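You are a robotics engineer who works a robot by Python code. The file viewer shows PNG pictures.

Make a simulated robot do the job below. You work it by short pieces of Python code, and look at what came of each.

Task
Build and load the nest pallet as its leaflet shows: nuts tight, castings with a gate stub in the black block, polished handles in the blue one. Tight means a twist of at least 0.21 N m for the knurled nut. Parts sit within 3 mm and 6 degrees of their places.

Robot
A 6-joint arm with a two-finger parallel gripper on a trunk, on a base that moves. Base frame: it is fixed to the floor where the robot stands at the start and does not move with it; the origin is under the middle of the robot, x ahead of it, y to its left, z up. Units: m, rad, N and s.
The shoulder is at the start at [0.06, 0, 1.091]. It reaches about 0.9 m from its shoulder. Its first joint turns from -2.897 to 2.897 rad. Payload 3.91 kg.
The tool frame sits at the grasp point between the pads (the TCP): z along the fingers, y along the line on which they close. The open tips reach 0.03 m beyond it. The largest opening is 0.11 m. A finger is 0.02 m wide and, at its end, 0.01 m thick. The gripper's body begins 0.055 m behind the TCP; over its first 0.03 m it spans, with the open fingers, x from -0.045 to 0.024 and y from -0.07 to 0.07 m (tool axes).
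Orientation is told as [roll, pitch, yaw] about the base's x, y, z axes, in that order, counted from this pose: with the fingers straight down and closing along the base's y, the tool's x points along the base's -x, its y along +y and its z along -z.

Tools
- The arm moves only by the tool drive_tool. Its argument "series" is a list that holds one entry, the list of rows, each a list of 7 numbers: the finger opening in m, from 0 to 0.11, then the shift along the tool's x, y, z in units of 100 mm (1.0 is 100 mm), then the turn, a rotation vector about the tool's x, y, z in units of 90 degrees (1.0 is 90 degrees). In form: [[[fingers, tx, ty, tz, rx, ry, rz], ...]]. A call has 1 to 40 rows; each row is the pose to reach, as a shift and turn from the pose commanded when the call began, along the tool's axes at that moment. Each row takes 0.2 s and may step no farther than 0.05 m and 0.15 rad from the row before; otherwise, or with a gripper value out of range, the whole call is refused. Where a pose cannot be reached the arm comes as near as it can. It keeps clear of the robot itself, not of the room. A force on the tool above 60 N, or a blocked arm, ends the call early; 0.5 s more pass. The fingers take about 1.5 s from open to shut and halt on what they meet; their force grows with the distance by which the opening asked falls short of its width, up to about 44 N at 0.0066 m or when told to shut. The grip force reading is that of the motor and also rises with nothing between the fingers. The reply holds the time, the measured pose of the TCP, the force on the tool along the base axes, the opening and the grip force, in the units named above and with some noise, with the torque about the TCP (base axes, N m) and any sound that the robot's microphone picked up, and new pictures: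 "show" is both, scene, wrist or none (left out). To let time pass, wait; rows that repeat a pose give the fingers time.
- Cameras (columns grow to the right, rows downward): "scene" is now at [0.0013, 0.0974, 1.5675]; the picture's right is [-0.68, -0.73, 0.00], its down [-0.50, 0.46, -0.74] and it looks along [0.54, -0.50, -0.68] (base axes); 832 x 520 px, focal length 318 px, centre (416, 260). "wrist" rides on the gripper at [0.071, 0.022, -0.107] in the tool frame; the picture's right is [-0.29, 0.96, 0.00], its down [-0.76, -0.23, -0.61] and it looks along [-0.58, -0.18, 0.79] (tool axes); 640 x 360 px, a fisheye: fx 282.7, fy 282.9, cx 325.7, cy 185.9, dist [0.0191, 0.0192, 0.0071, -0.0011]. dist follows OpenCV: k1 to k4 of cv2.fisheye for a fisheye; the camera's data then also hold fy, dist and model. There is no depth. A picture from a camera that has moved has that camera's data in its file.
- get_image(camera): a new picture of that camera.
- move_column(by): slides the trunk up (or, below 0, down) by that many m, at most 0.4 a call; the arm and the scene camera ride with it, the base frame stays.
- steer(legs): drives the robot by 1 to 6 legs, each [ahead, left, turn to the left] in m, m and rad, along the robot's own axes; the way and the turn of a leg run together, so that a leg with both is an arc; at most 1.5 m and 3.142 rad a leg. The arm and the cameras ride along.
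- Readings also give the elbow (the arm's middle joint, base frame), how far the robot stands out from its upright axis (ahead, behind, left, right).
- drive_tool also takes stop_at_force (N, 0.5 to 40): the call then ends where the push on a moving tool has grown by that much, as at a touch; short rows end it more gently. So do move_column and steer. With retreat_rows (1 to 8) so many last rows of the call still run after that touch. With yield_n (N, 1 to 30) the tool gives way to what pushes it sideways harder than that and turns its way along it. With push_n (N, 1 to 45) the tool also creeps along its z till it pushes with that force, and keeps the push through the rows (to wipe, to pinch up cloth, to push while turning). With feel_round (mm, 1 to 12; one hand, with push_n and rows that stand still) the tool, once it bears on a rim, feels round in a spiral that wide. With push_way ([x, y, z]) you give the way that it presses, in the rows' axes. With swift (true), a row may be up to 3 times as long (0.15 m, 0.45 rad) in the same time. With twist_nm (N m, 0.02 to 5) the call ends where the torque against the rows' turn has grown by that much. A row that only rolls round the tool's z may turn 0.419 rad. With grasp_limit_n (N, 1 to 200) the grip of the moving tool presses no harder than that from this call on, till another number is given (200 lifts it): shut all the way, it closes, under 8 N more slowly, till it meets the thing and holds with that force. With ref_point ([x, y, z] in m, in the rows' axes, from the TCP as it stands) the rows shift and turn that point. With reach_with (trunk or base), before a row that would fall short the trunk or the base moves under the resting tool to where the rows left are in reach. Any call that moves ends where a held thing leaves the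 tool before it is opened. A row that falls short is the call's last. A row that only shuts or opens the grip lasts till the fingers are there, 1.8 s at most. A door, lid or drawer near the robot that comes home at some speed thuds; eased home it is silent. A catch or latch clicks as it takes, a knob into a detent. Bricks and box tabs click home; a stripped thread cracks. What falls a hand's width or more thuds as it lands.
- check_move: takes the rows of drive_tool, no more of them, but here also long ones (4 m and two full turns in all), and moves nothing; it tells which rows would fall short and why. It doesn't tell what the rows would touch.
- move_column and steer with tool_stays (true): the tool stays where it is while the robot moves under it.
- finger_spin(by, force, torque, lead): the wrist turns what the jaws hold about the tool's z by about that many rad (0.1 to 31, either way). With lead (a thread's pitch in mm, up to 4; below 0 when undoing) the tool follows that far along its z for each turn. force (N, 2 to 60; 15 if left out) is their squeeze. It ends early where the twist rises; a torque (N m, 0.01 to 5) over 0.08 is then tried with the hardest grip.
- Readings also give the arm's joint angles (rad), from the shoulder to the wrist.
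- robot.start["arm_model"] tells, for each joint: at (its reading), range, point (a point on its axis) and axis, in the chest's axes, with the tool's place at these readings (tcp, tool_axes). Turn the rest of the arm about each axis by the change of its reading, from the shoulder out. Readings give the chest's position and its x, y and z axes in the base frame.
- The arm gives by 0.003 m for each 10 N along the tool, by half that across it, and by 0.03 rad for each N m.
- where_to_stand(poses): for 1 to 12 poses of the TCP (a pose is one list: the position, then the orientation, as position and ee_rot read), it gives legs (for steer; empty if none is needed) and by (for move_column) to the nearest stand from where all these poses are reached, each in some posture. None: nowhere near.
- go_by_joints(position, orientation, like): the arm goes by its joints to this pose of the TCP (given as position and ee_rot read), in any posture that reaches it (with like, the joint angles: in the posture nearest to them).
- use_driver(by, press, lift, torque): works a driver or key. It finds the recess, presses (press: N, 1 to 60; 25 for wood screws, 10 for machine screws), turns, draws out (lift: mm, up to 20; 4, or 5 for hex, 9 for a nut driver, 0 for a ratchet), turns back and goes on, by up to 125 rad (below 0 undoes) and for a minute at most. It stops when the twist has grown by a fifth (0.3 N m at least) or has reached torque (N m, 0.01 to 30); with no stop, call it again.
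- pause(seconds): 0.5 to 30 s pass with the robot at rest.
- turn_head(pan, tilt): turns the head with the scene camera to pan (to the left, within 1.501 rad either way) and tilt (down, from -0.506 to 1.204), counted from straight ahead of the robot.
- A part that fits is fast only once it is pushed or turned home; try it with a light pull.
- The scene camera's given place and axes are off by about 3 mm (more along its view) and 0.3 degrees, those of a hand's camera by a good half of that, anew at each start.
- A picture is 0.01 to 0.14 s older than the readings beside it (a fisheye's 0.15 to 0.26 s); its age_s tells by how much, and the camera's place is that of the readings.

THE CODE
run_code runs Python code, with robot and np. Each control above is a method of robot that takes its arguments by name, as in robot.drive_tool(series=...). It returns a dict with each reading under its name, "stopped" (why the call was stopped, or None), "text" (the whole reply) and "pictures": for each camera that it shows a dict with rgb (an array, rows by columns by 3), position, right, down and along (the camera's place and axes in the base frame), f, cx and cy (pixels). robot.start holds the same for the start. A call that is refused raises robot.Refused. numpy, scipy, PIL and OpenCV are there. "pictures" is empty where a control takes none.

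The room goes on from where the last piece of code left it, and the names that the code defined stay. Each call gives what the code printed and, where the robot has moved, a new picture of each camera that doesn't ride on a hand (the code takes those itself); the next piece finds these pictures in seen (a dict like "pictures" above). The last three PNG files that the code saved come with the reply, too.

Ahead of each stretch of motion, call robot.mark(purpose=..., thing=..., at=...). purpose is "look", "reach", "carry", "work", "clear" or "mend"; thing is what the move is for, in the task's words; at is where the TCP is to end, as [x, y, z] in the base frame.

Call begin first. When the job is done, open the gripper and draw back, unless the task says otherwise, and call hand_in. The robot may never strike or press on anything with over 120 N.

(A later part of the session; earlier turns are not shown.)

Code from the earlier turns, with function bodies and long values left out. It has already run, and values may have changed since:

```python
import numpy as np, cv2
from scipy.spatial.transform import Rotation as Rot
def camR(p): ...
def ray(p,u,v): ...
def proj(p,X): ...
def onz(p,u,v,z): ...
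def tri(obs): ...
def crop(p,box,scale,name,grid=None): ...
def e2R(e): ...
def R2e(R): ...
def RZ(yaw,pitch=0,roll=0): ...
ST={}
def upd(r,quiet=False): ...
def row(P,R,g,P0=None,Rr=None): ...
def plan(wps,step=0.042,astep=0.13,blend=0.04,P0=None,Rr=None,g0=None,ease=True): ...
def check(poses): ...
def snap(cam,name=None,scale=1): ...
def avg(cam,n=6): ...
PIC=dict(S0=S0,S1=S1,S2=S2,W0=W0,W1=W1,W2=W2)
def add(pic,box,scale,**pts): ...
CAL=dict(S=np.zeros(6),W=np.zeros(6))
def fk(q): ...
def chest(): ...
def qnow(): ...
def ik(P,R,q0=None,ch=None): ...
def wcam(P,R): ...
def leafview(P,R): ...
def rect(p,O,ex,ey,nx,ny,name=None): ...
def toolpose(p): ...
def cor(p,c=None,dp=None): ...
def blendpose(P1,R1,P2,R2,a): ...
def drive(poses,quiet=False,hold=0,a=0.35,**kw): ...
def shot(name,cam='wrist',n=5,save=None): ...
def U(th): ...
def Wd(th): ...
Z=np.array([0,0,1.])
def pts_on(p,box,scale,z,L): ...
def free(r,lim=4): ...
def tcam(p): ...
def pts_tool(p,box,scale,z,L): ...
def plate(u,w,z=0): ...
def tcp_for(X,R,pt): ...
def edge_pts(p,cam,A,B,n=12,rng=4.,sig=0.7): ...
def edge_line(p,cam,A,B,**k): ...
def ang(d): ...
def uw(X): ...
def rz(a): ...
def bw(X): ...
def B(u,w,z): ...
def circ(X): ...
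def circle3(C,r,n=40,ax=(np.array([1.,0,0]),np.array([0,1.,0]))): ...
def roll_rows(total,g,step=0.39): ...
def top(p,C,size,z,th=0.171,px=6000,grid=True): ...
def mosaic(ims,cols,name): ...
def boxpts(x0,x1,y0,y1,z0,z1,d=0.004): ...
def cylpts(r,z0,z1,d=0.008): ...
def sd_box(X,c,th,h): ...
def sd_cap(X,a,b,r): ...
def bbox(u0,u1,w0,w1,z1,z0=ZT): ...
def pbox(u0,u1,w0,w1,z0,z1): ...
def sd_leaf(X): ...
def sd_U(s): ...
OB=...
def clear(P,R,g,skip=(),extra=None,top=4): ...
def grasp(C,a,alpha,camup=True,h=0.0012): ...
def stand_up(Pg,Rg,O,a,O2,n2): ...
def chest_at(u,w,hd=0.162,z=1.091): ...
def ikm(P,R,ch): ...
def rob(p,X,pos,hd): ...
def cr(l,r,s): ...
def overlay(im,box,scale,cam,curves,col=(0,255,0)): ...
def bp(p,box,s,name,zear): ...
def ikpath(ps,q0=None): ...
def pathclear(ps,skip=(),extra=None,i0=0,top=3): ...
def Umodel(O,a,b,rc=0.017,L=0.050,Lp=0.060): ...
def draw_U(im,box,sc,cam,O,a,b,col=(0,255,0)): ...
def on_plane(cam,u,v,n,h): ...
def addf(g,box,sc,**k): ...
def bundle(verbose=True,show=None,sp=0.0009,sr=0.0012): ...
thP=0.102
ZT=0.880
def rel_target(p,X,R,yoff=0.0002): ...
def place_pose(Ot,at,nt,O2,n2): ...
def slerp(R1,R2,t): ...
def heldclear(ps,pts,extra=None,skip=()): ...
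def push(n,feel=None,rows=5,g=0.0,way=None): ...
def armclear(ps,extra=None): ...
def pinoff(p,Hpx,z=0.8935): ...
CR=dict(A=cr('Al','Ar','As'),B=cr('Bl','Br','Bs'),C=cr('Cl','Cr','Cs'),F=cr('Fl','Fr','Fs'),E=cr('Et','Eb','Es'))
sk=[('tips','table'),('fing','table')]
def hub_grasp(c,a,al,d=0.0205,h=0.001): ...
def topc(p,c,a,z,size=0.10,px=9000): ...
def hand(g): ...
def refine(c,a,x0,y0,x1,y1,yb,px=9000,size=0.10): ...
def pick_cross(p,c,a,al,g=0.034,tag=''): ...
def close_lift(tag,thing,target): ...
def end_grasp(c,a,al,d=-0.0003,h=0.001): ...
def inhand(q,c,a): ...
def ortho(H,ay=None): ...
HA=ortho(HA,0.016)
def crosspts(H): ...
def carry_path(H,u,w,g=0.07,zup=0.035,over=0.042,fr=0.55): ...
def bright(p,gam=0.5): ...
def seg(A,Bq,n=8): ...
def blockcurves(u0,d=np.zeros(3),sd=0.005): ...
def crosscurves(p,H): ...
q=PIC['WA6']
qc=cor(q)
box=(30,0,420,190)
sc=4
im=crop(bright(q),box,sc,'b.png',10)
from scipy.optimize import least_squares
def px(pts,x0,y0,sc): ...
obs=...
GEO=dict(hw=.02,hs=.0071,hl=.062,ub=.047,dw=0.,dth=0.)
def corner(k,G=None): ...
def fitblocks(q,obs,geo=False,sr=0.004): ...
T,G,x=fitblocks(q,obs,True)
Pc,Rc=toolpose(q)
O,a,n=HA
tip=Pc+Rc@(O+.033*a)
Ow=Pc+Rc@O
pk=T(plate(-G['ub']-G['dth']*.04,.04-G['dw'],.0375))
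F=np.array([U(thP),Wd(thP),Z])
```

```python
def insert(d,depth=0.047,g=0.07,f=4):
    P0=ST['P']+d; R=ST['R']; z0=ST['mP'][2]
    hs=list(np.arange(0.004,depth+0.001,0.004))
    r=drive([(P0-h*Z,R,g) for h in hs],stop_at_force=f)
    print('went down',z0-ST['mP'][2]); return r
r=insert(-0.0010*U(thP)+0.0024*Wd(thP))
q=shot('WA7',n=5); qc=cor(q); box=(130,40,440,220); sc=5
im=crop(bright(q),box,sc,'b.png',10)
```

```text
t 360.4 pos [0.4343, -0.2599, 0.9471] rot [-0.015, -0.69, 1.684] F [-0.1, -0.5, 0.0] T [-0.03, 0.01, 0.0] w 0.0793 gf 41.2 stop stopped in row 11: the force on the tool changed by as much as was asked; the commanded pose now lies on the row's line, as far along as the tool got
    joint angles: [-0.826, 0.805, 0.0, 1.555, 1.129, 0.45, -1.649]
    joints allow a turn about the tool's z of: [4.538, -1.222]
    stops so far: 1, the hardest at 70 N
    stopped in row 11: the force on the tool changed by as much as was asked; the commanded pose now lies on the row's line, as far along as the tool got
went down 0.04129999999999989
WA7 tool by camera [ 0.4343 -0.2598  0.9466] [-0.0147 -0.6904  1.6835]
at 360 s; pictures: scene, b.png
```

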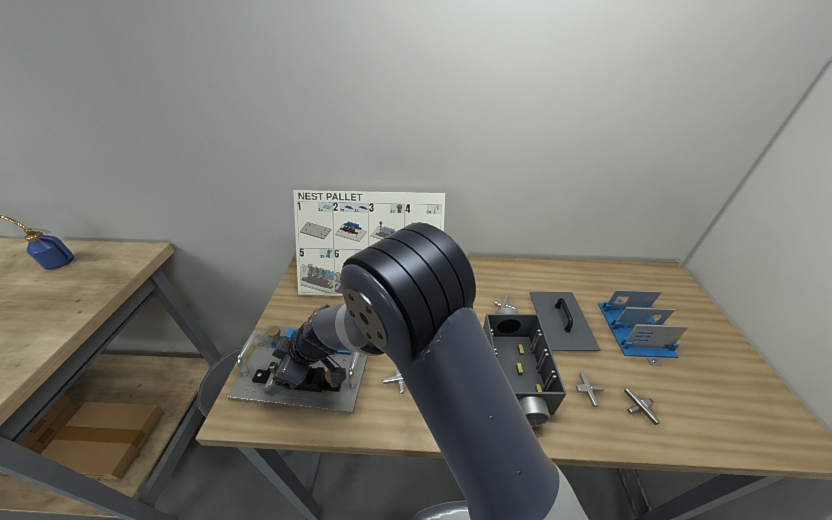

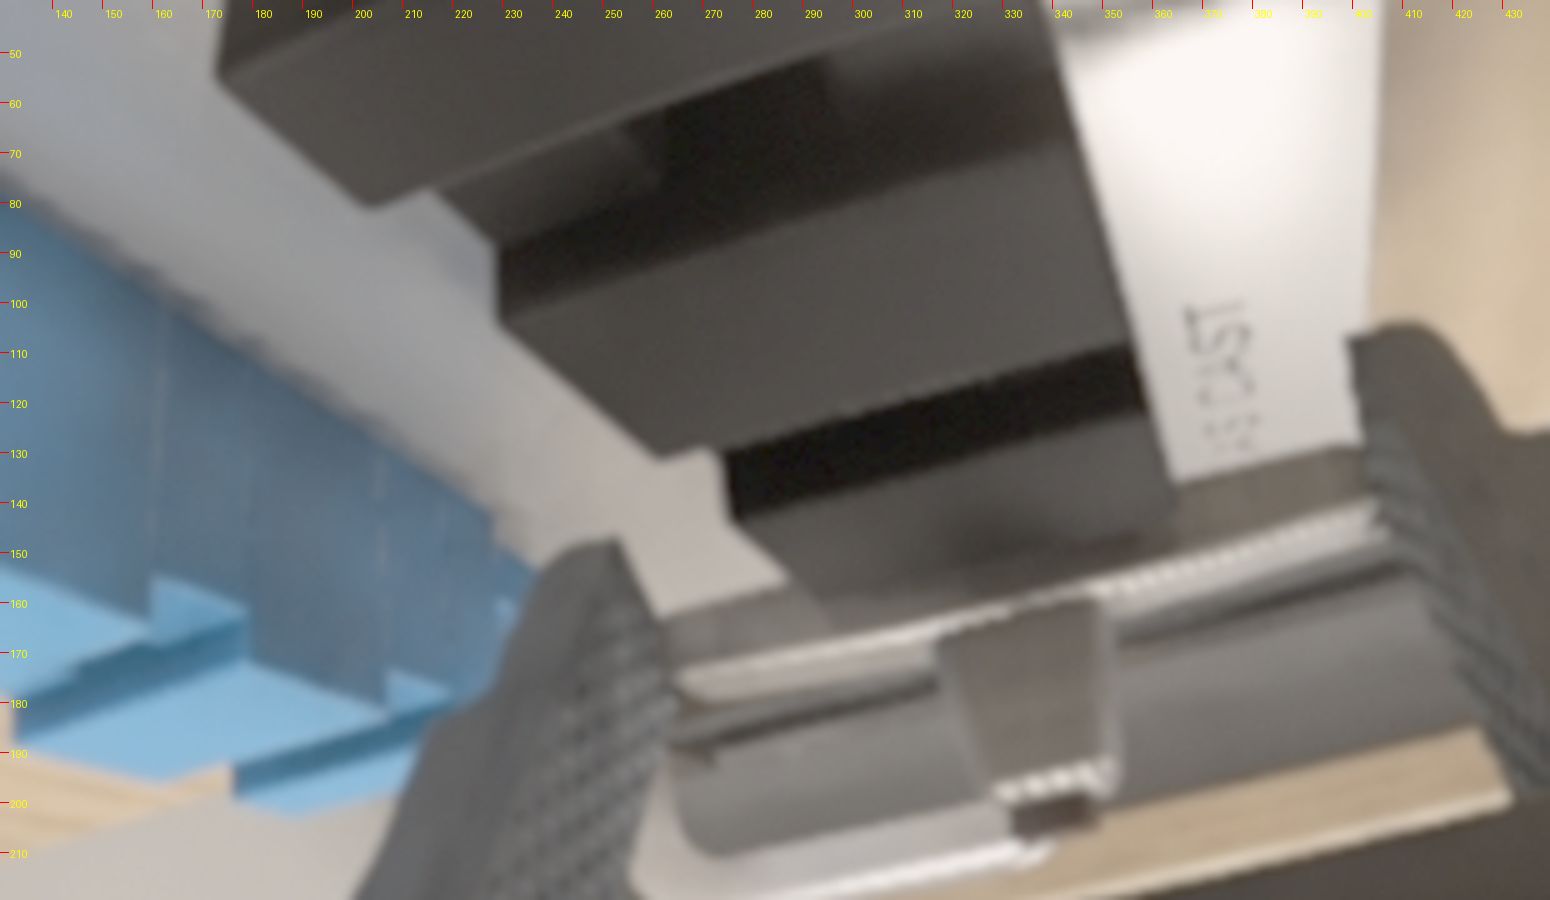

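```python
q6=PIC['WA6']; qc6=cor(q6)
for k,(x,y) in (((1,-1,2),(695,292)),((1,1,2),(372,505)),((1,-1,4),(1032,540)),((1,-1,1),(552,185))):
    uv=np.array([x/7+39.5,y/7+19.5]); ds=np.linspace(0,.012,121)
    e=[np.linalg.norm(proj(qc6,T(corner(k,G)-d*Z))-uv) for d in ds]; print('slot depth',ds[np.argmin(e)],min(e))
GEO.update({k:float(v) for k,v in G.items()})
obs7=px([((-1,1,0),215,82),((-1,1,1),368,210),((-1,1,2),497,325),((-1,1,3),660,462),((-1,1,4),732,522),((-1,-1,4),1150,412),((-1,-1,3),1133,342),((1,-1,4),247,660),((1,1,4),15,740),((1,1,5),160,782),((1,1,6),233,798),((1,1,7),292,817),((1,-1,5),388,716)],130,40,5)
q=PIC['WA7']; T7,_,_=fitblocks(q,obs7)
def report(q,T,H,b,w):
    Pc,Rc=toolpose(q); O,a,n=H; pk=T(plate(b*GEO['ub']+b*GEO['dth']*w,w+b*GEO['dw'],.0375))
    e=F@(Pc+Rc@(O+.033*a)-pk); print('tip - pocket (u,w,z)',e,'O',F@(Pc+Rc@O-pk),'stem dir',F@Rc@a,'n',F@Rc@n); return e
report(q,T7,HA,-1,.04)
```

```text
slot depth 0.0061 0.14520666485352868
slot depth 0.0058000000000000005 0.5294922594208169
slot depth 0.0061 0.22339623316814924
slot depth 0.0058000000000000005 1.2524050081949307
shift [-0.     -0.0011  0.0008] rot [0.002  0.0052 0.0003] rms 0.4995398281708629 sd [0.0001 0.0002 0.0001 0.0018 0.0015 0.001 ]
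tip - pocket (u,w,z) [-0.0003  0.0016 -0.0337] O [-0.0002  0.0017 -0.0007] stem dir [-0.0047 -0.0016 -1.    ] n [-0.0011 -1.      0.0016]
at 360 s; pictures: none, as the robot has not moved
```

```python
def sd_cross(u,w):
    f1=pbox(u-.04,u+.04,w-.006,w+.006,0,.043) if False else None
    def f(X):
        L=(X-plate(u,w,0))@F.T
        def bx(lo,hi):
            d=np.maximum(np.array(lo)-L,L-np.array(hi)); return np.linalg.norm(np.maximum(d,0),axis=1)+np.minimum(d.max(1),0)
        return np.minimum(bx([-.04,-.006,.031],[.04,.006,.042]),bx([-.008,-.006,.04],[.008,.006,.067]))
    return f
def sd_lying(c,a):
    b=np.cross(Z,a)
    def f(X):
        L=(X-np.r_[c[:2],ZT])@np.array([b,a,Z]).T
        def bx(lo,hi):
            d=np.maximum(np.array(lo)-L,L-np.array(hi)); return np.linalg.norm(np.maximum(d,0),axis=1)+np.minimum(d.max(1),0)
        return np.minimum(bx([-.04,-.005,0],[.04,.005,.012]),bx([-.008,-.03,0],[.008,.033,.012]))
    return f
for k in 'BCDEF': OB['x'+k]=sd_lying(*CR[k])
OB['pA']=sd_cross(-.047,.04)
def leave_path(Pg,Rg,g=0.092,up=0.05,hover=0.035,zmid=None,fr=0.6):
    P0,R0=ST['P'],ST['R']; Pa=Pg+hover*Z
    P1=P0+up*Z; Pm=P1+(Pa-P1)*0.7; Pm[2]=zmid or P1[2]
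    return plan([(P1,R0,None),(Pm,slerp(R0,Rg,0.85),g),(Pa,Rg,g)],step=0.04,astep=0.13,blend=0.03,g0=0.088)
c,a=CR['C']; Pg,Rg=end_grasp(c,a,48); print(clear(Pg,Rg,0.092,skip=sk+['xC']))
ps=leave_path(Pg,Rg); print(len(ps)); pathclear(ps,skip=[('tips','pA'),('fing','pA')]); pathclear(ps,i0=2); ikpath(ps); armclear(ps); r=check(ps)
```

```text
[(0.0087, 'tips', 'xB'), (0.0156, 'body', 'box'), (0.019, 'fing', 'xB'), (0.0226, 'fing', 'box')]
20
clear [(0.0019, 'tips', 'UR', 8), (0.0063, 'tips', 'UR', 7), (0.0115, 'tips', 'UR', 9)]
clear [(0.0019, 'tips', 'UR', 8), (0.0063, 'tips', 'UR', 7), (0.0115, 'tips', 'UR', 9)]
ik err 0.0 min [-0.83  0.66  1.28  0.23  0.48 -1.54] max [-0.18  0.98  1.54  1.03  1.69  0.24] max step 0.23
arm [(0.0785, 'box', 19), (0.0912, 'box', 18)]
every row is in reach
at 360 s; pictures: scene
```

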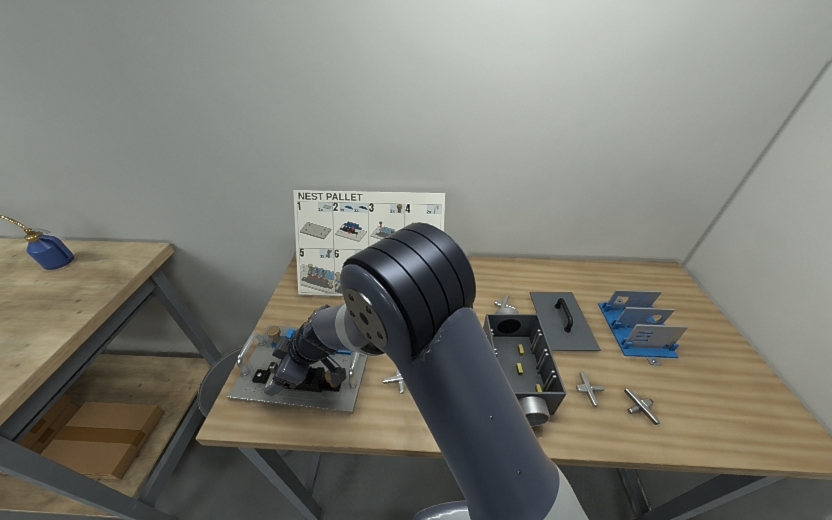

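```python
def leave_path(Pg,Rg,g=0.092,up=0.045,hover=0.035,z1=1.025,z2=1.01,f1=0.25,f2=0.85,r1=0.25,r2=0.92,g0=0.088):
    P0,R0=ST['P'],ST['R']; Pa=Pg+hover*Z
    P1=P0+up*Z; P2=P1+(Pa-P1)*f1; P2[2]=z1; P3=P1+(Pa-P1)*f2; P3[2]=z2
    return plan([(P1,R0,g0),(P2,slerp(R0,Rg,r1),g),(P3,slerp(R0,Rg,r2),g),(Pa,Rg,g)],step=0.04,astep=0.13,blend=0.03,g0=g0)
ps=leave_path(Pg,Rg); print(len(ps)); m=pathclear(ps,i0=1); e=ikpath(ps); armclear(ps)
print(clear(ps[0][0],ps[0][1],.088))
def release(thing,g=0.088):
    robot.mark(purpose='clear',thing=thing,at=list(map(float,ST['P']+0.045*Z)))
    r=drive([(ST['P'],ST['R'],g)],hold=1,quiet=True); print('opened',r['grip_width'],r['ft_force']); assert r['grip_width']>g-0.002; return r
if m>0.003 and e<1e-3:
    release('casting with a gate stub')
    robot.mark(purpose='reach',thing='casting with a gate stub',at=list(map(float,Pg)))
    r=drive(ps,hold=1)
    q=shot('WC1',n=5); topc(q,c,a,ZT+0.012,size=0.14,px=6000).save('a.png')
    s=shot('SC1','scene',n=5); crop(s,(230,300,390,420),8,'c.png',10)
```

```text
20
clear [(0.0187, 'body', 'box', 19), (0.0226, 'fing', 'box', 19), (0.0275, 'tips', 'UR', 7)]
ik err 0.0 min [-0.83  0.6   1.28  0.23  0.48 -1.54] max [-0.18  0.98  1.54  1.03  1.72  0.24] max step 0.23
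arm [(0.0785, 'box', 19), (0.0924, 'box', 18)]
[(0.0066, 'tips', 'pA'), (0.0214, 'tips', 'blue'), (0.0247, 'tips', 'black'), (0.0272, 'fing', 'pA')]
opened 0.0882 [-0.2, -0.8, 0.0]
t 365.6 pos [0.54, -0.6034, 0.943] rot [0.0, 0.834, 0.042] F [0.4, 0.9, 1.0] T [0.0, 0.01, 0.01] w 0.092 gf 0.1 stop None
    joint angles: [-0.175, 0.981, 0.0, 1.281, 0.223, 1.688, 0.232]
    joints allow a turn about the tool's z of: [2.618, -3.142]
    stops so far: 1, the hardest at 70 N
WC1 tool by camera [ 0.5389 -0.6032  0.942 ] [0.0001 0.8361 0.0424]
at 366 s; pictures: scene, a.png, c.png
```

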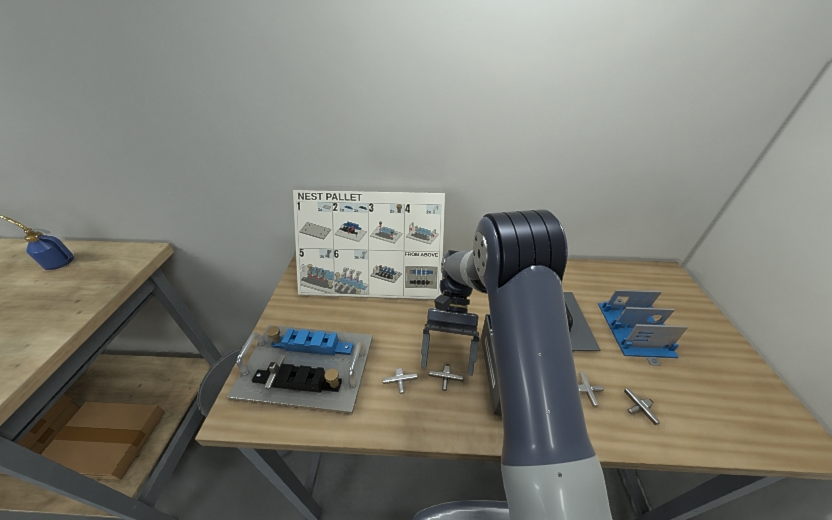

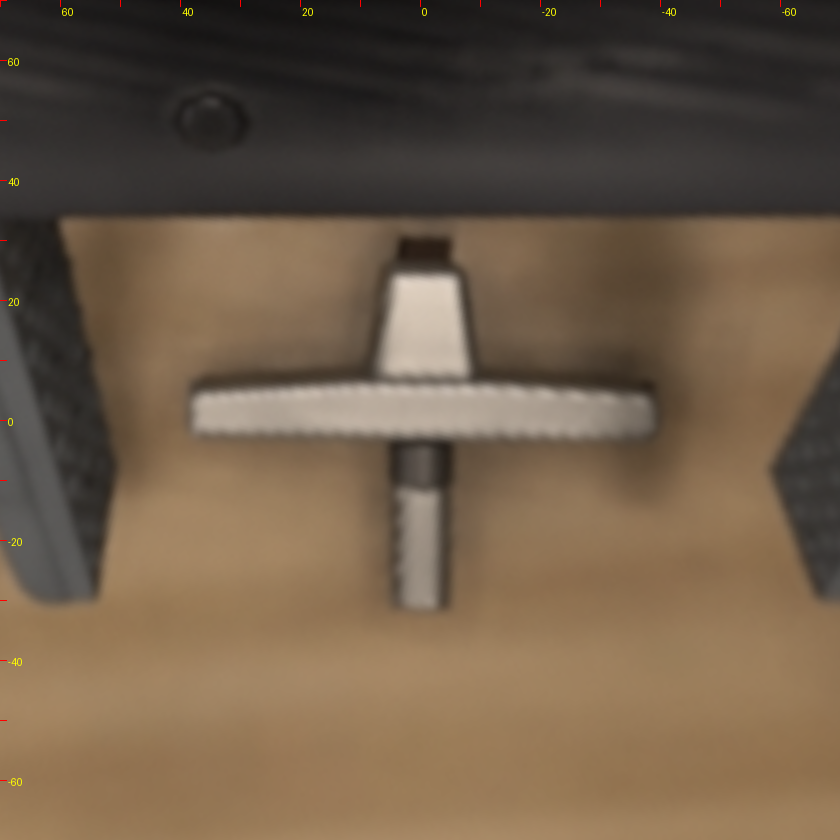

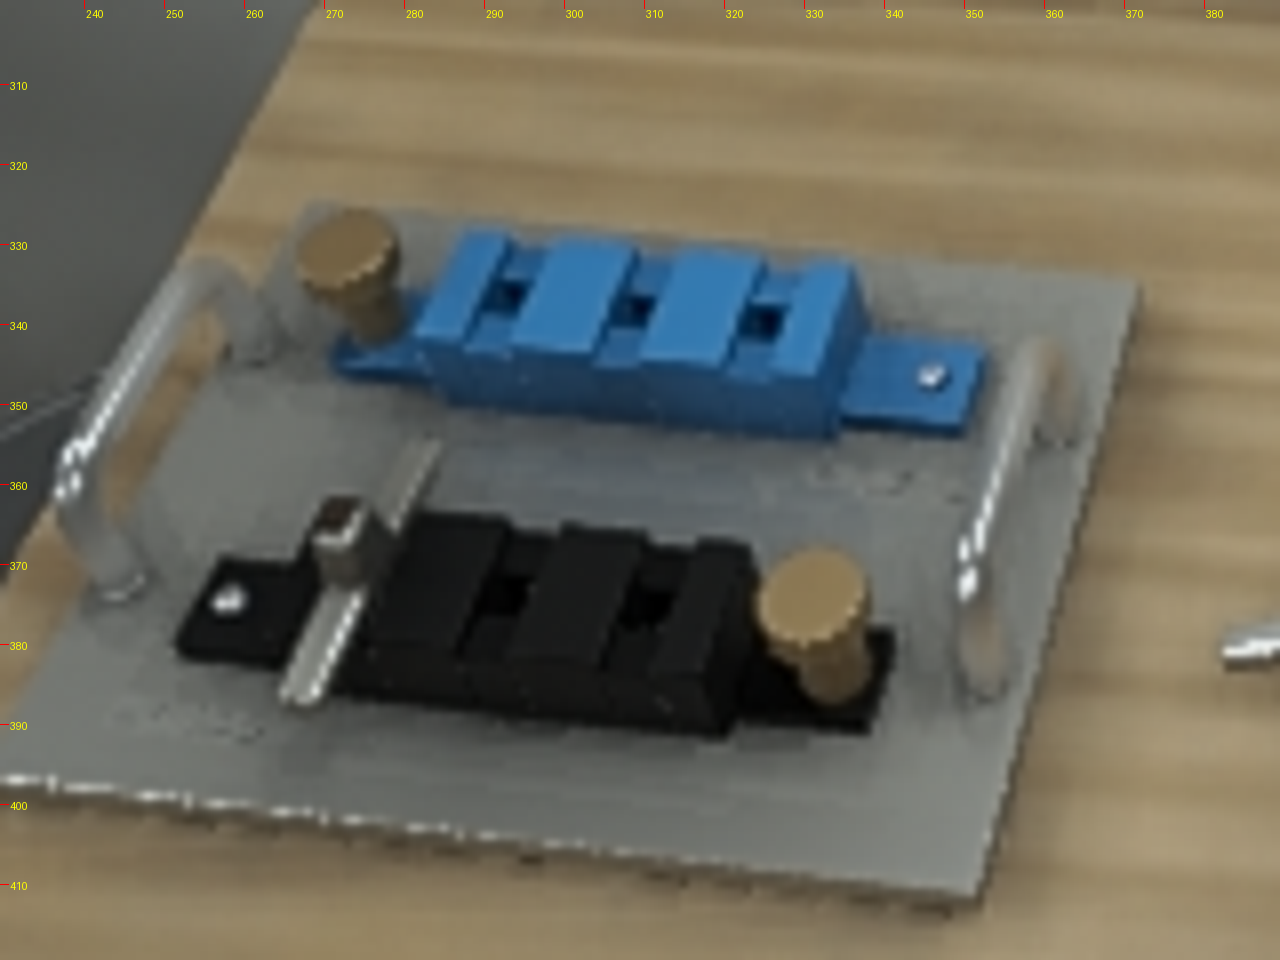

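```python
def pick_end(p,c,a,al,tag,g=0.092):
    Pg,Rg=end_grasp(c,a,al); Pt=rel_target(p,Pg,Rg)
    print('target',Pg,'shift',Pt-ST['P'],clear(Pg,Rg,g,skip=sk+['x'+tag[0]],top=2))
    r=drive(plan([(Pt+0.022*Z,Rg,g),(Pt+0.010*Z,Rg,g)],step=0.013,ease=False),quiet=True)
    assert free(r),r['text']
    r=drive([(Pt+(0.010-0.003*i)*Z,Rg,g-0.003*min(i,2)) for i in range(1,7)],stop_at_force=3)
    q=shot('Wt'+tag,n=3)
    im=topc(q,c,a,ZT+0.012,size=0.14,px=6000); im.save('a.png')
    assert r['stopped'] and abs(ST['mP'][2]-(Pg[2]-0.001))<0.003
    return im
def close_end(tag,c,a,lim=15):
    P=ST['P']+0.0004*Z
    r=drive([(P,ST['R'],0.070)],hold=2,grasp_limit_n=lim)
    q=shot('Wg'+tag,n=5); im=topc(q,c,a,ZT+0.012,size=0.10,px=9000); im.save('b.png')
    return r,q
cC,aC=refine(c,a,425,300,422,600,439,px=6000,size=0.14); CR['C']=(cC,aC)
im=pick_end(PIC['WC1'],cC,aC,48,'C')
```

```text
target [ 0.541  -0.6033  0.9078] shift [ 0.0021 -0.0003 -0.0342] [(0.0097, 'tips', 'xB'), (0.0138, 'body', 'box')]
t 368.1 pos [0.5419, -0.6037, 0.9081] rot [0.008, 0.84, 0.04] F [-0.2, 0.4, -0.4] T [0.0, 0.0, -0.04] w 0.0862 gf 0.0 stop stopped in row 5: the force on the tool changed by as much as was asked; the commanded pose now lies on the row's line, as far along as the tool got
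    joint angles: [-0.169, 1.056, 0.0, 1.264, 0.229, 1.634, 0.216]
    joints allow a turn about the tool's z of: [2.793, -3.142]
    stops so far: 1, the hardest at 70 N
    stopped in row 5: the force on the tool changed by as much as was asked; the commanded pose now lies on the row's line, as far along as the tool got
WtC tool by camera [ 0.5408 -0.6033  0.9089] [0.0073 0.8401 0.0394]
at 368 s; pictures: scene, a.png
```

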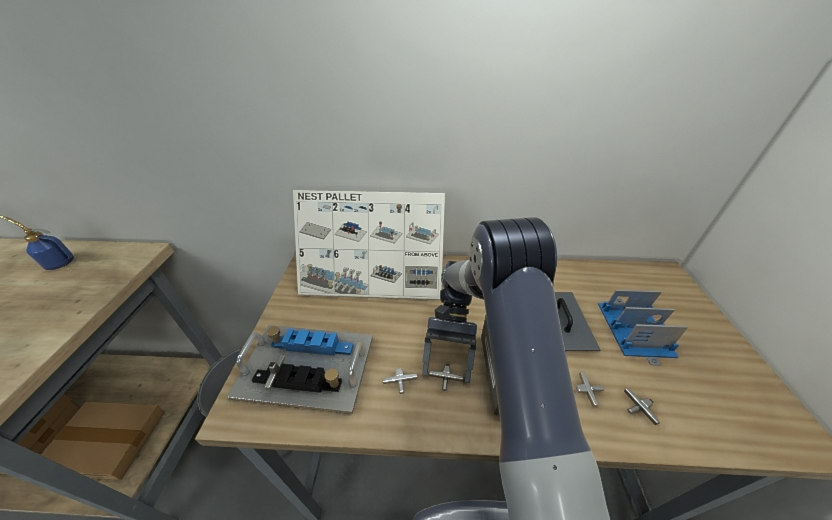

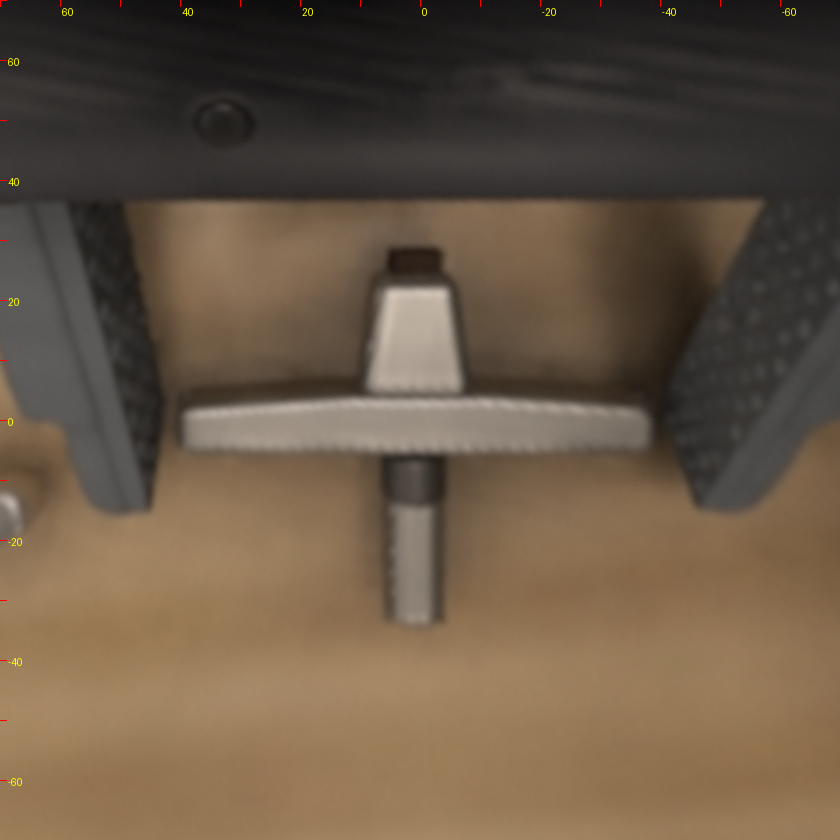

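```python
r,q=close_end('C',cC,aC)
assert 0.078<r['grip_width']<0.082
```

```text
t 369.6 pos [0.5418, -0.6034, 0.9086] rot [0.006, 0.84, 0.038] F [-0.4, 0.8, 3.0] T [0.06, -0.03, 0.01] w 0.0798 gf 12.2 stop None
    mean force: [-0.18, 1.14, 2.5]
    joint angles: [-0.169, 1.056, 0.0, 1.262, 0.229, 1.639, 0.22]
    joints allow a turn about the tool's z of: [2.793, -3.142]
    stops so far: 1, the hardest at 70 N
WgC tool by camera [ 0.5415 -0.6037  0.909 ] [0.0034 0.8419 0.0389]
at 370 s; pictures: scene, b.png
```

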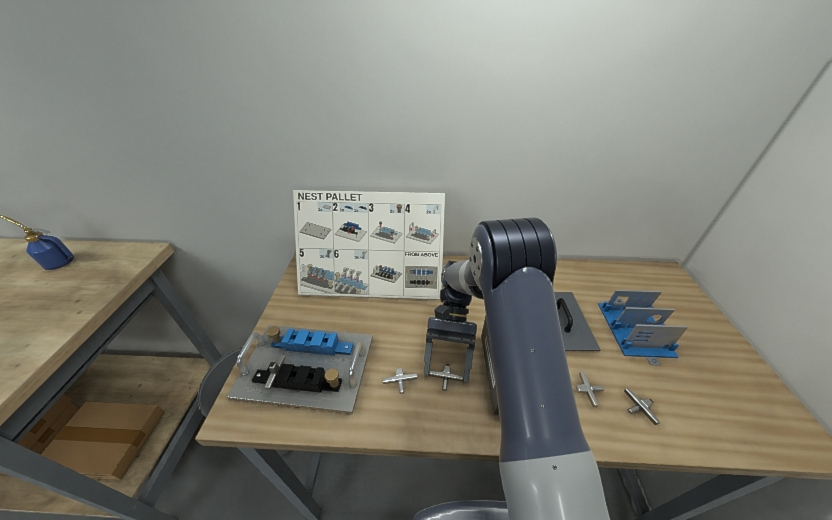

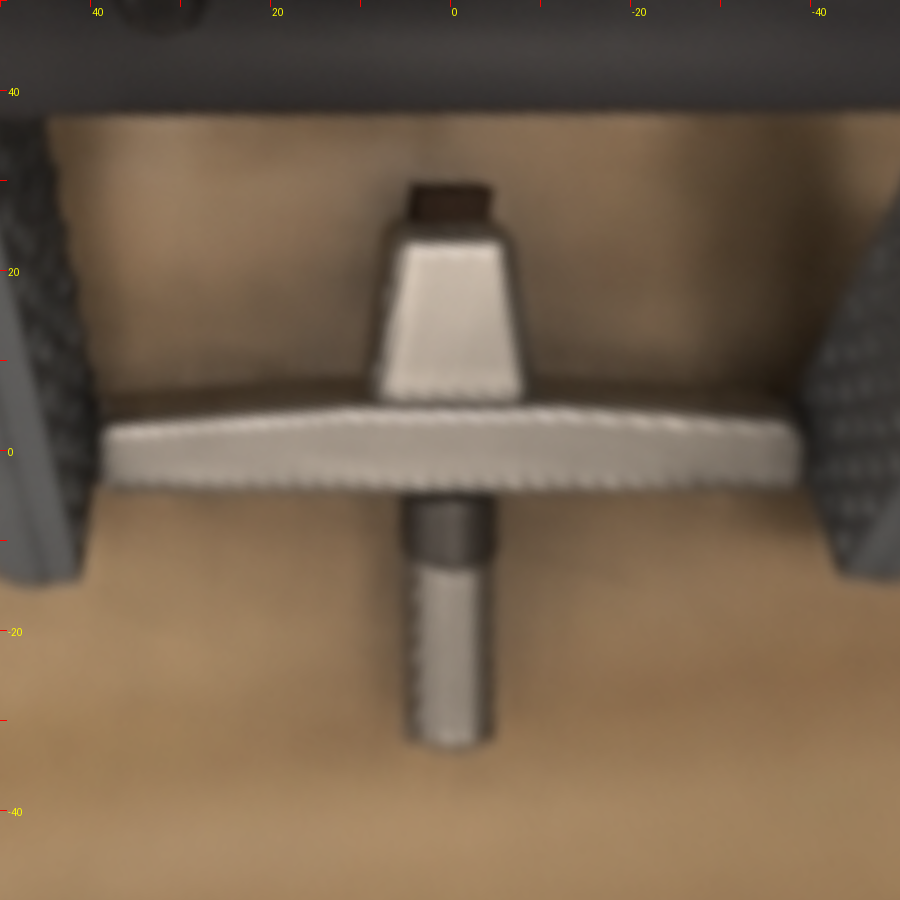

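```python
def inhand2(q,c,a):
    """c,a read on the plane ZT+0.012; the bench height is taken from the touch of the pads"""
    Pk,Rk=toolpose(q); n=Rk.T@Z; zb=Pk[2]+n@np.array([-.01,0,.0295])-0.0007
    o=np.array(cor(q)['position']); X=np.r_[c[:2],ZT+0.012]; X=o+(X-o)*(zb+0.012-o[2])/(X[2]-o[2]); X[2]=zb+0.006
    print('bench by touch',zb); return ortho((Rk.T@(X-Pk),Rk.T@a,n))
def carry_path(H,u,w,g=0.07,lift=0.035,z1=None,z2=1.02,over=0.042,f1=0.3,f2=0.88,r1=0.35,P0=None,R0=None):
    Pp,Rp=place_pose(*H,plate(u,w,.037),-Wd(thP)); P0=ST['P'] if P0 is None else P0; R0=ST['R'] if R0 is None else R0
    Pa=Pp+over*Z
    Pm=P0+(Pa-P0)*f1; Pm[2]=z1 or z2
    Pn=P0+(Pa-P0)*f2; Pn[2]=z2
    ps=[(P0,R0,g),(P0+0.004*Z,R0,g)]+plan([(P0+lift*Z,R0,g),(Pm,slerp(R0,Rp,r1),g),(Pn,Rp,g),(Pa,Rp,g)],step=0.04,astep=0.13,blend=0.04,P0=P0+0.004*Z,Rr=R0,g0=g)
    return ps,Pp,Rp
def vet(ps,H,i0=3):
    print(len(ps),'rows'); m=pathclear([(P,R,0.08) for P,R,g in ps],i0=i0); h=heldclear(ps[i0:],crosspts(H)); e=ikpath(ps); a=armclear(ps); return m>0.008 and h>0.006 and e<1e-3 and a>0.02
c2,a2=refine(cC,aC,452,300,452,730,490,px=9000,size=0.10)
HC=inhand2(PIC['WgC'],c2,a2); print(HC); del OB['xC']
ps,Pp,Rp=carry_path(HC,-.047,0)
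if vet(ps,HC):
    robot.mark(purpose='carry',thing='casting with a gate stub',at=list(map(float,Pp)))
    r=drive(ps,hold=2,grasp_limit_n=40)
    q=shot('WC2',n=6); qc=cor(q); box=(30,0,430,200); sc=4
    im=crop(bright(q),box,sc,'b.png',10)
    overlay(im,box,sc,qc,blockcurves(-.047)+blockcurves(.047)); overlay(im,box,sc,qc,crosscurves(q,HC),(255,0,0)); im.save('b.png')
    crop(bright(q,.4),(220,0,380,160),8,'a.png',10)
    crop(q,(40,40,260,190),7,'c.png',10)
```

```text
bench by touch 0.8811566997309019
(array([-0.0064,  0.0004,  0.0256]), array([0.6661, 0.0048, 0.7459]), array([ 0.7459,  0.0022, -0.6661]))
22 rows
clear [(0.0287, 'tips', 'UR', 15), (0.0329, 'body', 'box', 3), (0.0337, 'tips', 'black', 21)]
held [(0.0085, 'black', 18), (0.0167, 'UR', 11), (0.0174, 'black', 17), (0.0213, 'UR', 12)]
ik err 0.0 min [-0.76  0.53  1.26  0.23  0.52 -1.71] max [-0.17  1.06  1.71  1.15  1.68  0.23] max step 0.21
arm [(0.053, 'box', 0), (0.0556, 'box', 1)]
t 374.5 pos [0.4376, -0.298, 0.9855] rot [-0.008, -0.724, 1.677] F [0.0, -0.6, -0.7] T [-0.02, -0.01, -0.01] w 0.079 gf 41.6 stop None
    mean force: [-0.01, 0.05, -1.23]
    joint angles: [-0.757, 0.674, 0.0, 1.663, 1.152, 0.51, -1.705]
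    joints allow a turn about the tool's z of: [4.712, -1.222]
    stops so far: 1, the hardest at 70 N
WC2 tool by camera [ 0.4396 -0.2983  0.984 ] [-0.01   -0.7225  1.6785]
at 375 s; pictures: scene, b.png, a.png, c.png
```

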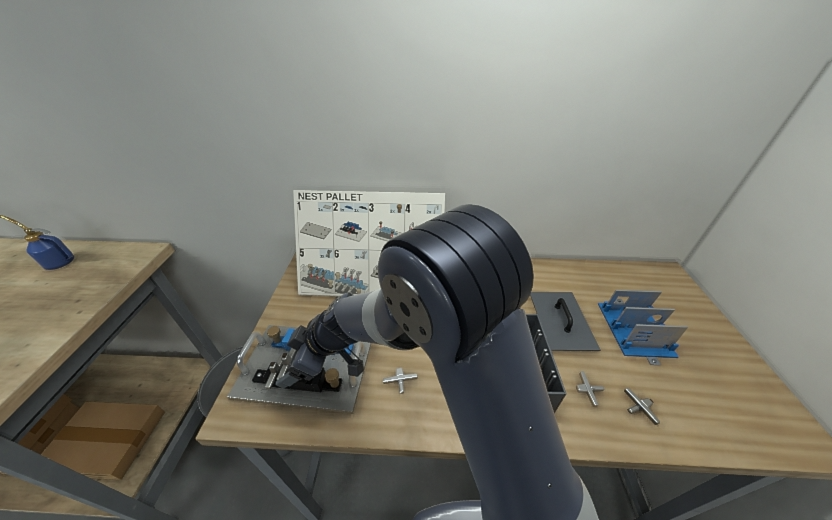

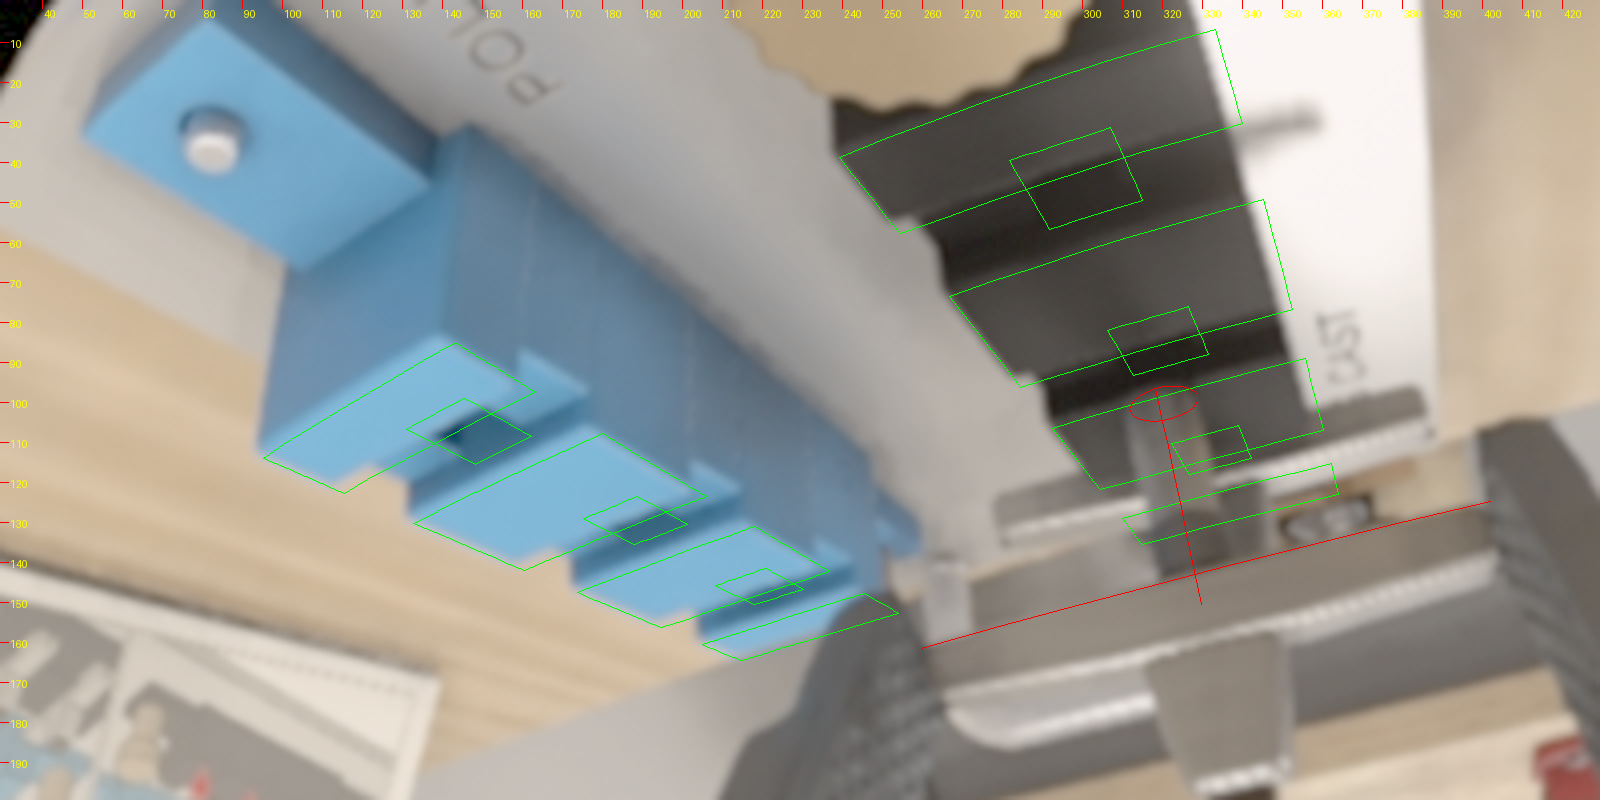

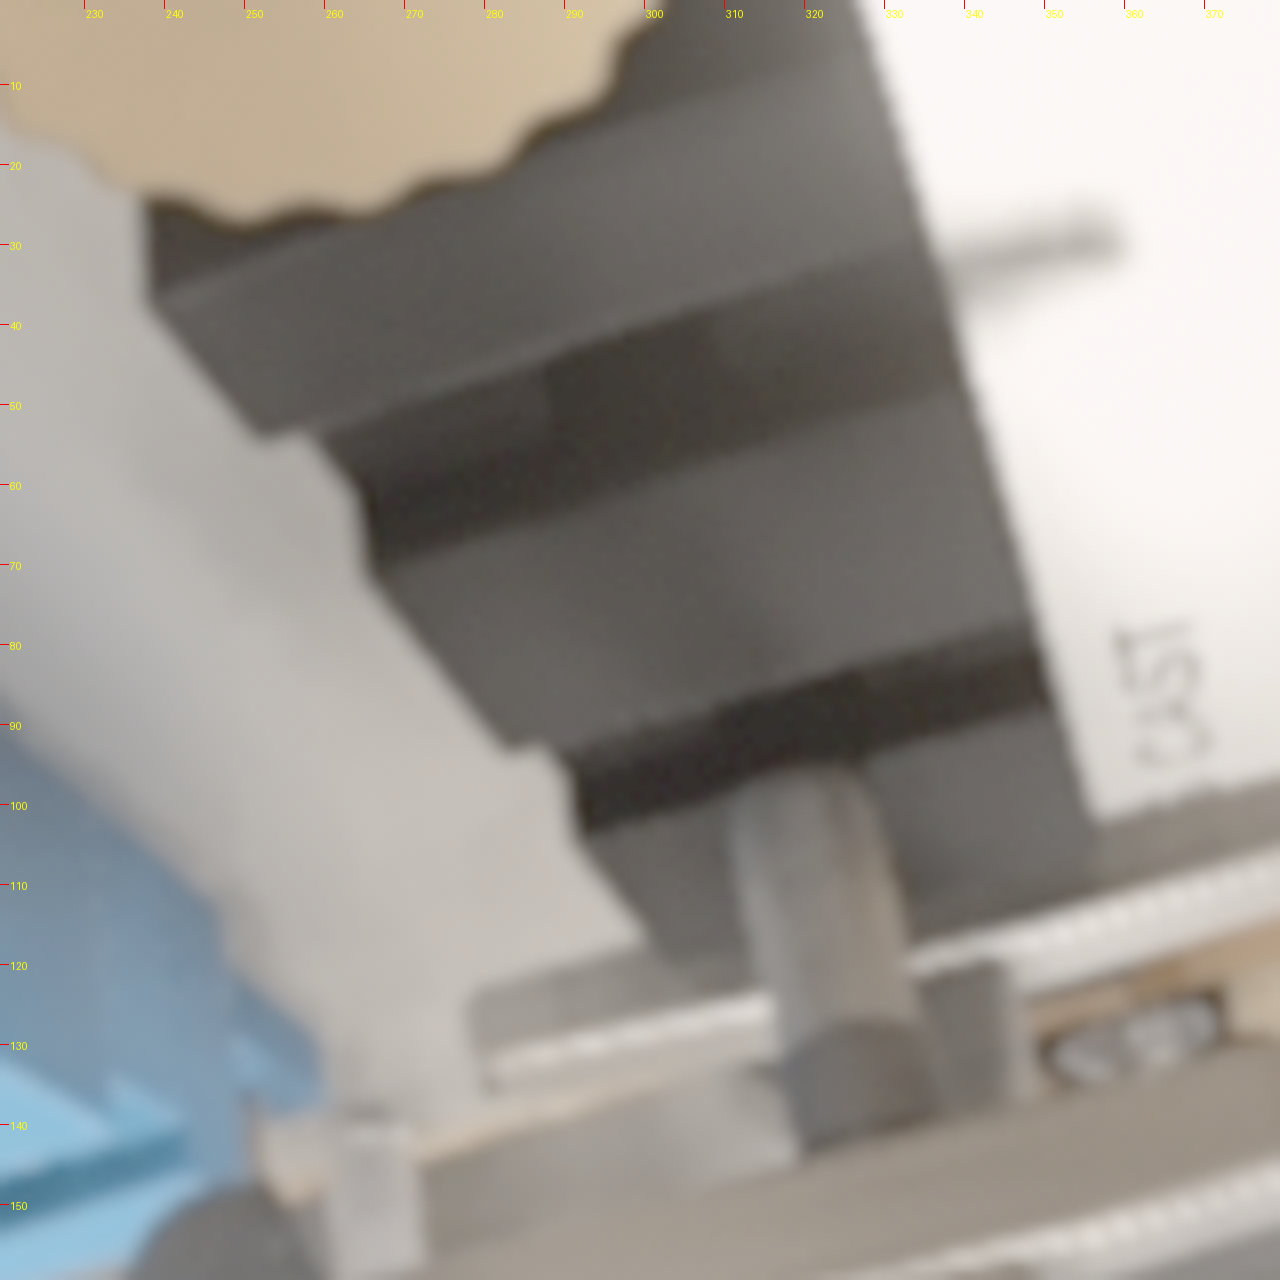

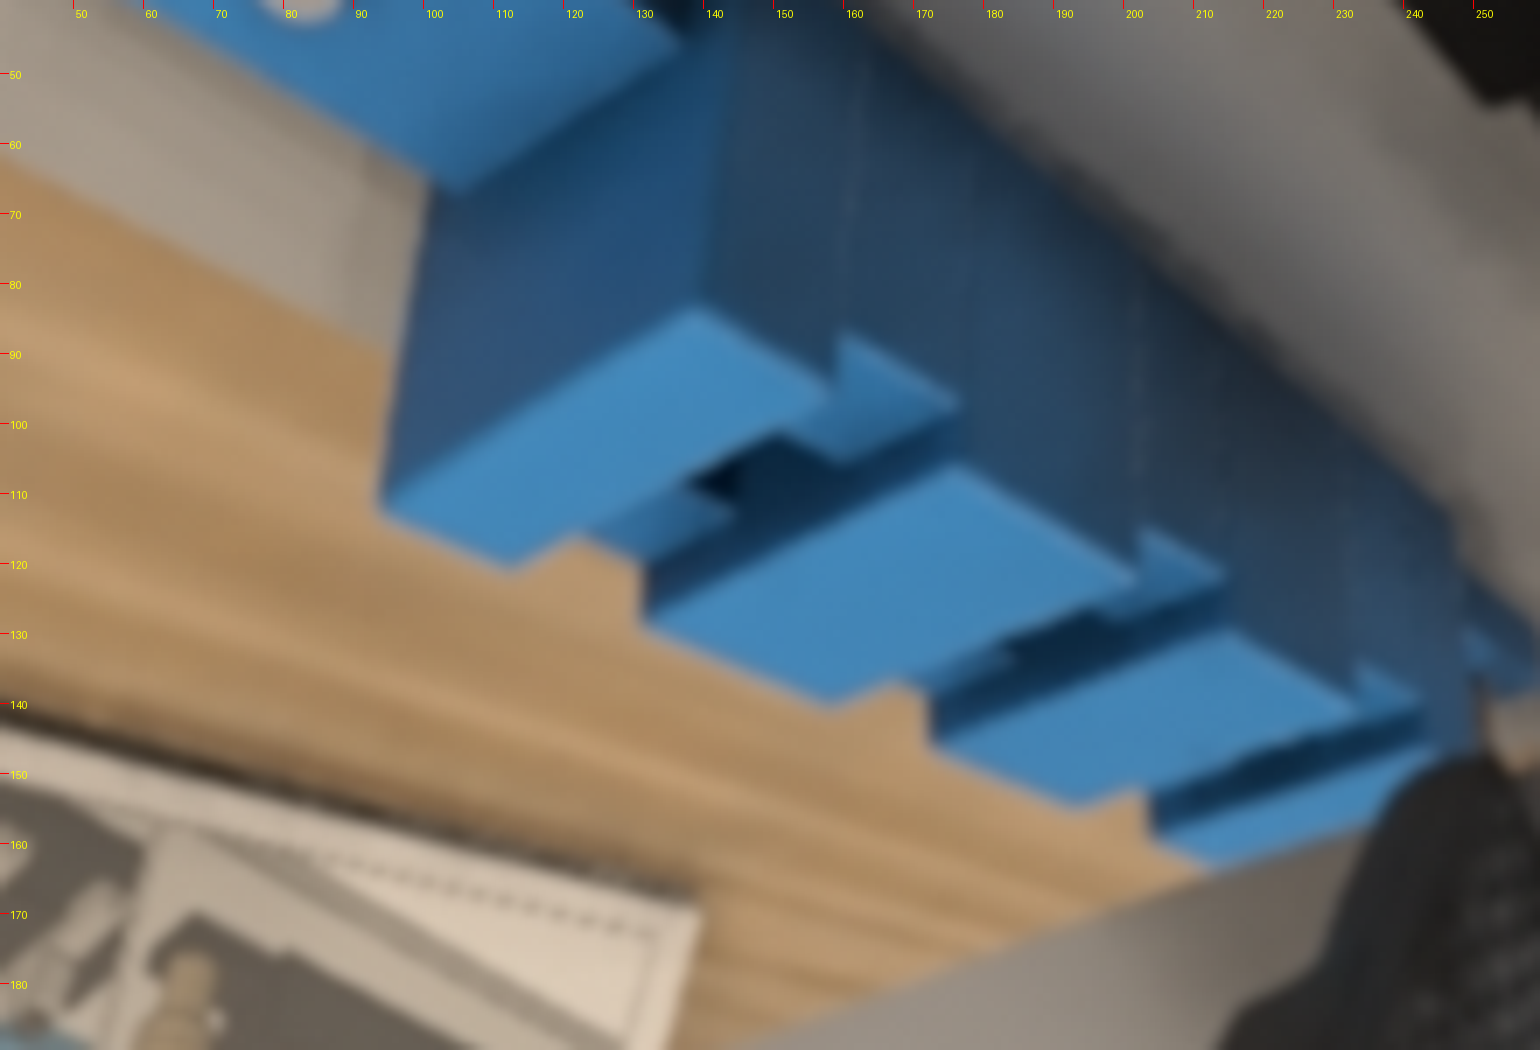

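```python
obs=px([((1,-1,0),697,303),((1,1,0),378,512),((1,1,1),510,573),((1,-1,1),835,397),((1,-1,2),957,462),((1,1,2),641,622),((1,1,3),830,710),((1,-1,3),1142,578),
 ((1,-1,4),1228,627),((1,1,4),929,745),((1,1,5),1075,810),((1,-1,5),1362,712),((1,1,6),1149,838),((1,1,7),1215,873)],40,40,7)+\
 px([((-1,1,0),148,305),((-1,1,1),260,442),((-1,1,2),368,575),((-1,1,3),507,753),((-1,1,4),577,840),((-1,-1,4),1058,705),((-1,-1,3),1035,615),((-1,-1,2),968,382),((-1,-1,1),930,243)],220,0,8)
q=PIC['WC2']; T,_,_=fitblocks(q,obs); e=report(q,T,HC,-1,0)
```

```text
shift [ 0.0009 -0.0017 -0.0006] rot [-0.0017 -0.0049 -0.0021] rms 0.500673314444395 sd [0.0001 0.0001 0.0001 0.0017 0.0014 0.0013]
tip - pocket (u,w,z) [0.0003 0.0022 0.0056] O [0.0002 0.0024 0.0386] stem dir [ 0.0027 -0.0065 -1.    ] n [-0.0032 -1.      0.0064]
at 375 s; pictures: none, as the robot has not moved
```

```python
print(Pp,ST['P'])
r=insert(-0.0002*U(thP)-0.0014*Wd(thP),depth=0.046)
q=shot('WC3',n=5); qc=cor(q); box=(130,40,440,220); sc=5
im=crop(bright(q),box,sc,'b.png',10)
```

```text
[ 0.4385 -0.2998  0.9456] [ 0.4382 -0.2992  0.9869]
t 377.1 pos [0.4374, -0.2988, 0.9528] rot [-0.007, -0.724, 1.677] F [0.5, 0.4, -1.0] T [-0.04, -0.03, 0.01] w 0.079 gf 41.7 stop stopped in row 10: the force on the tool changed by as much as was asked; the commanded pose now lies on the row's line, as far along as the tool got
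    joint angles: [-0.756, 0.745, 0.0, 1.677, 1.299, 0.483, -1.874]
    joints allow a turn about the tool's z of: [4.887, -1.047]
    stops so far: 1, the hardest at 70 N
    stopped in row 10: the force on the tool changed by as much as was asked; the commanded pose now lies on the row's line, as far along as the tool got
went down 0.03270000000000006
WC3 tool by camera [ 0.4382 -0.2987  0.9514] [-0.0069 -0.7228  1.6764]
at 377 s; pictures: scene, b.png
```

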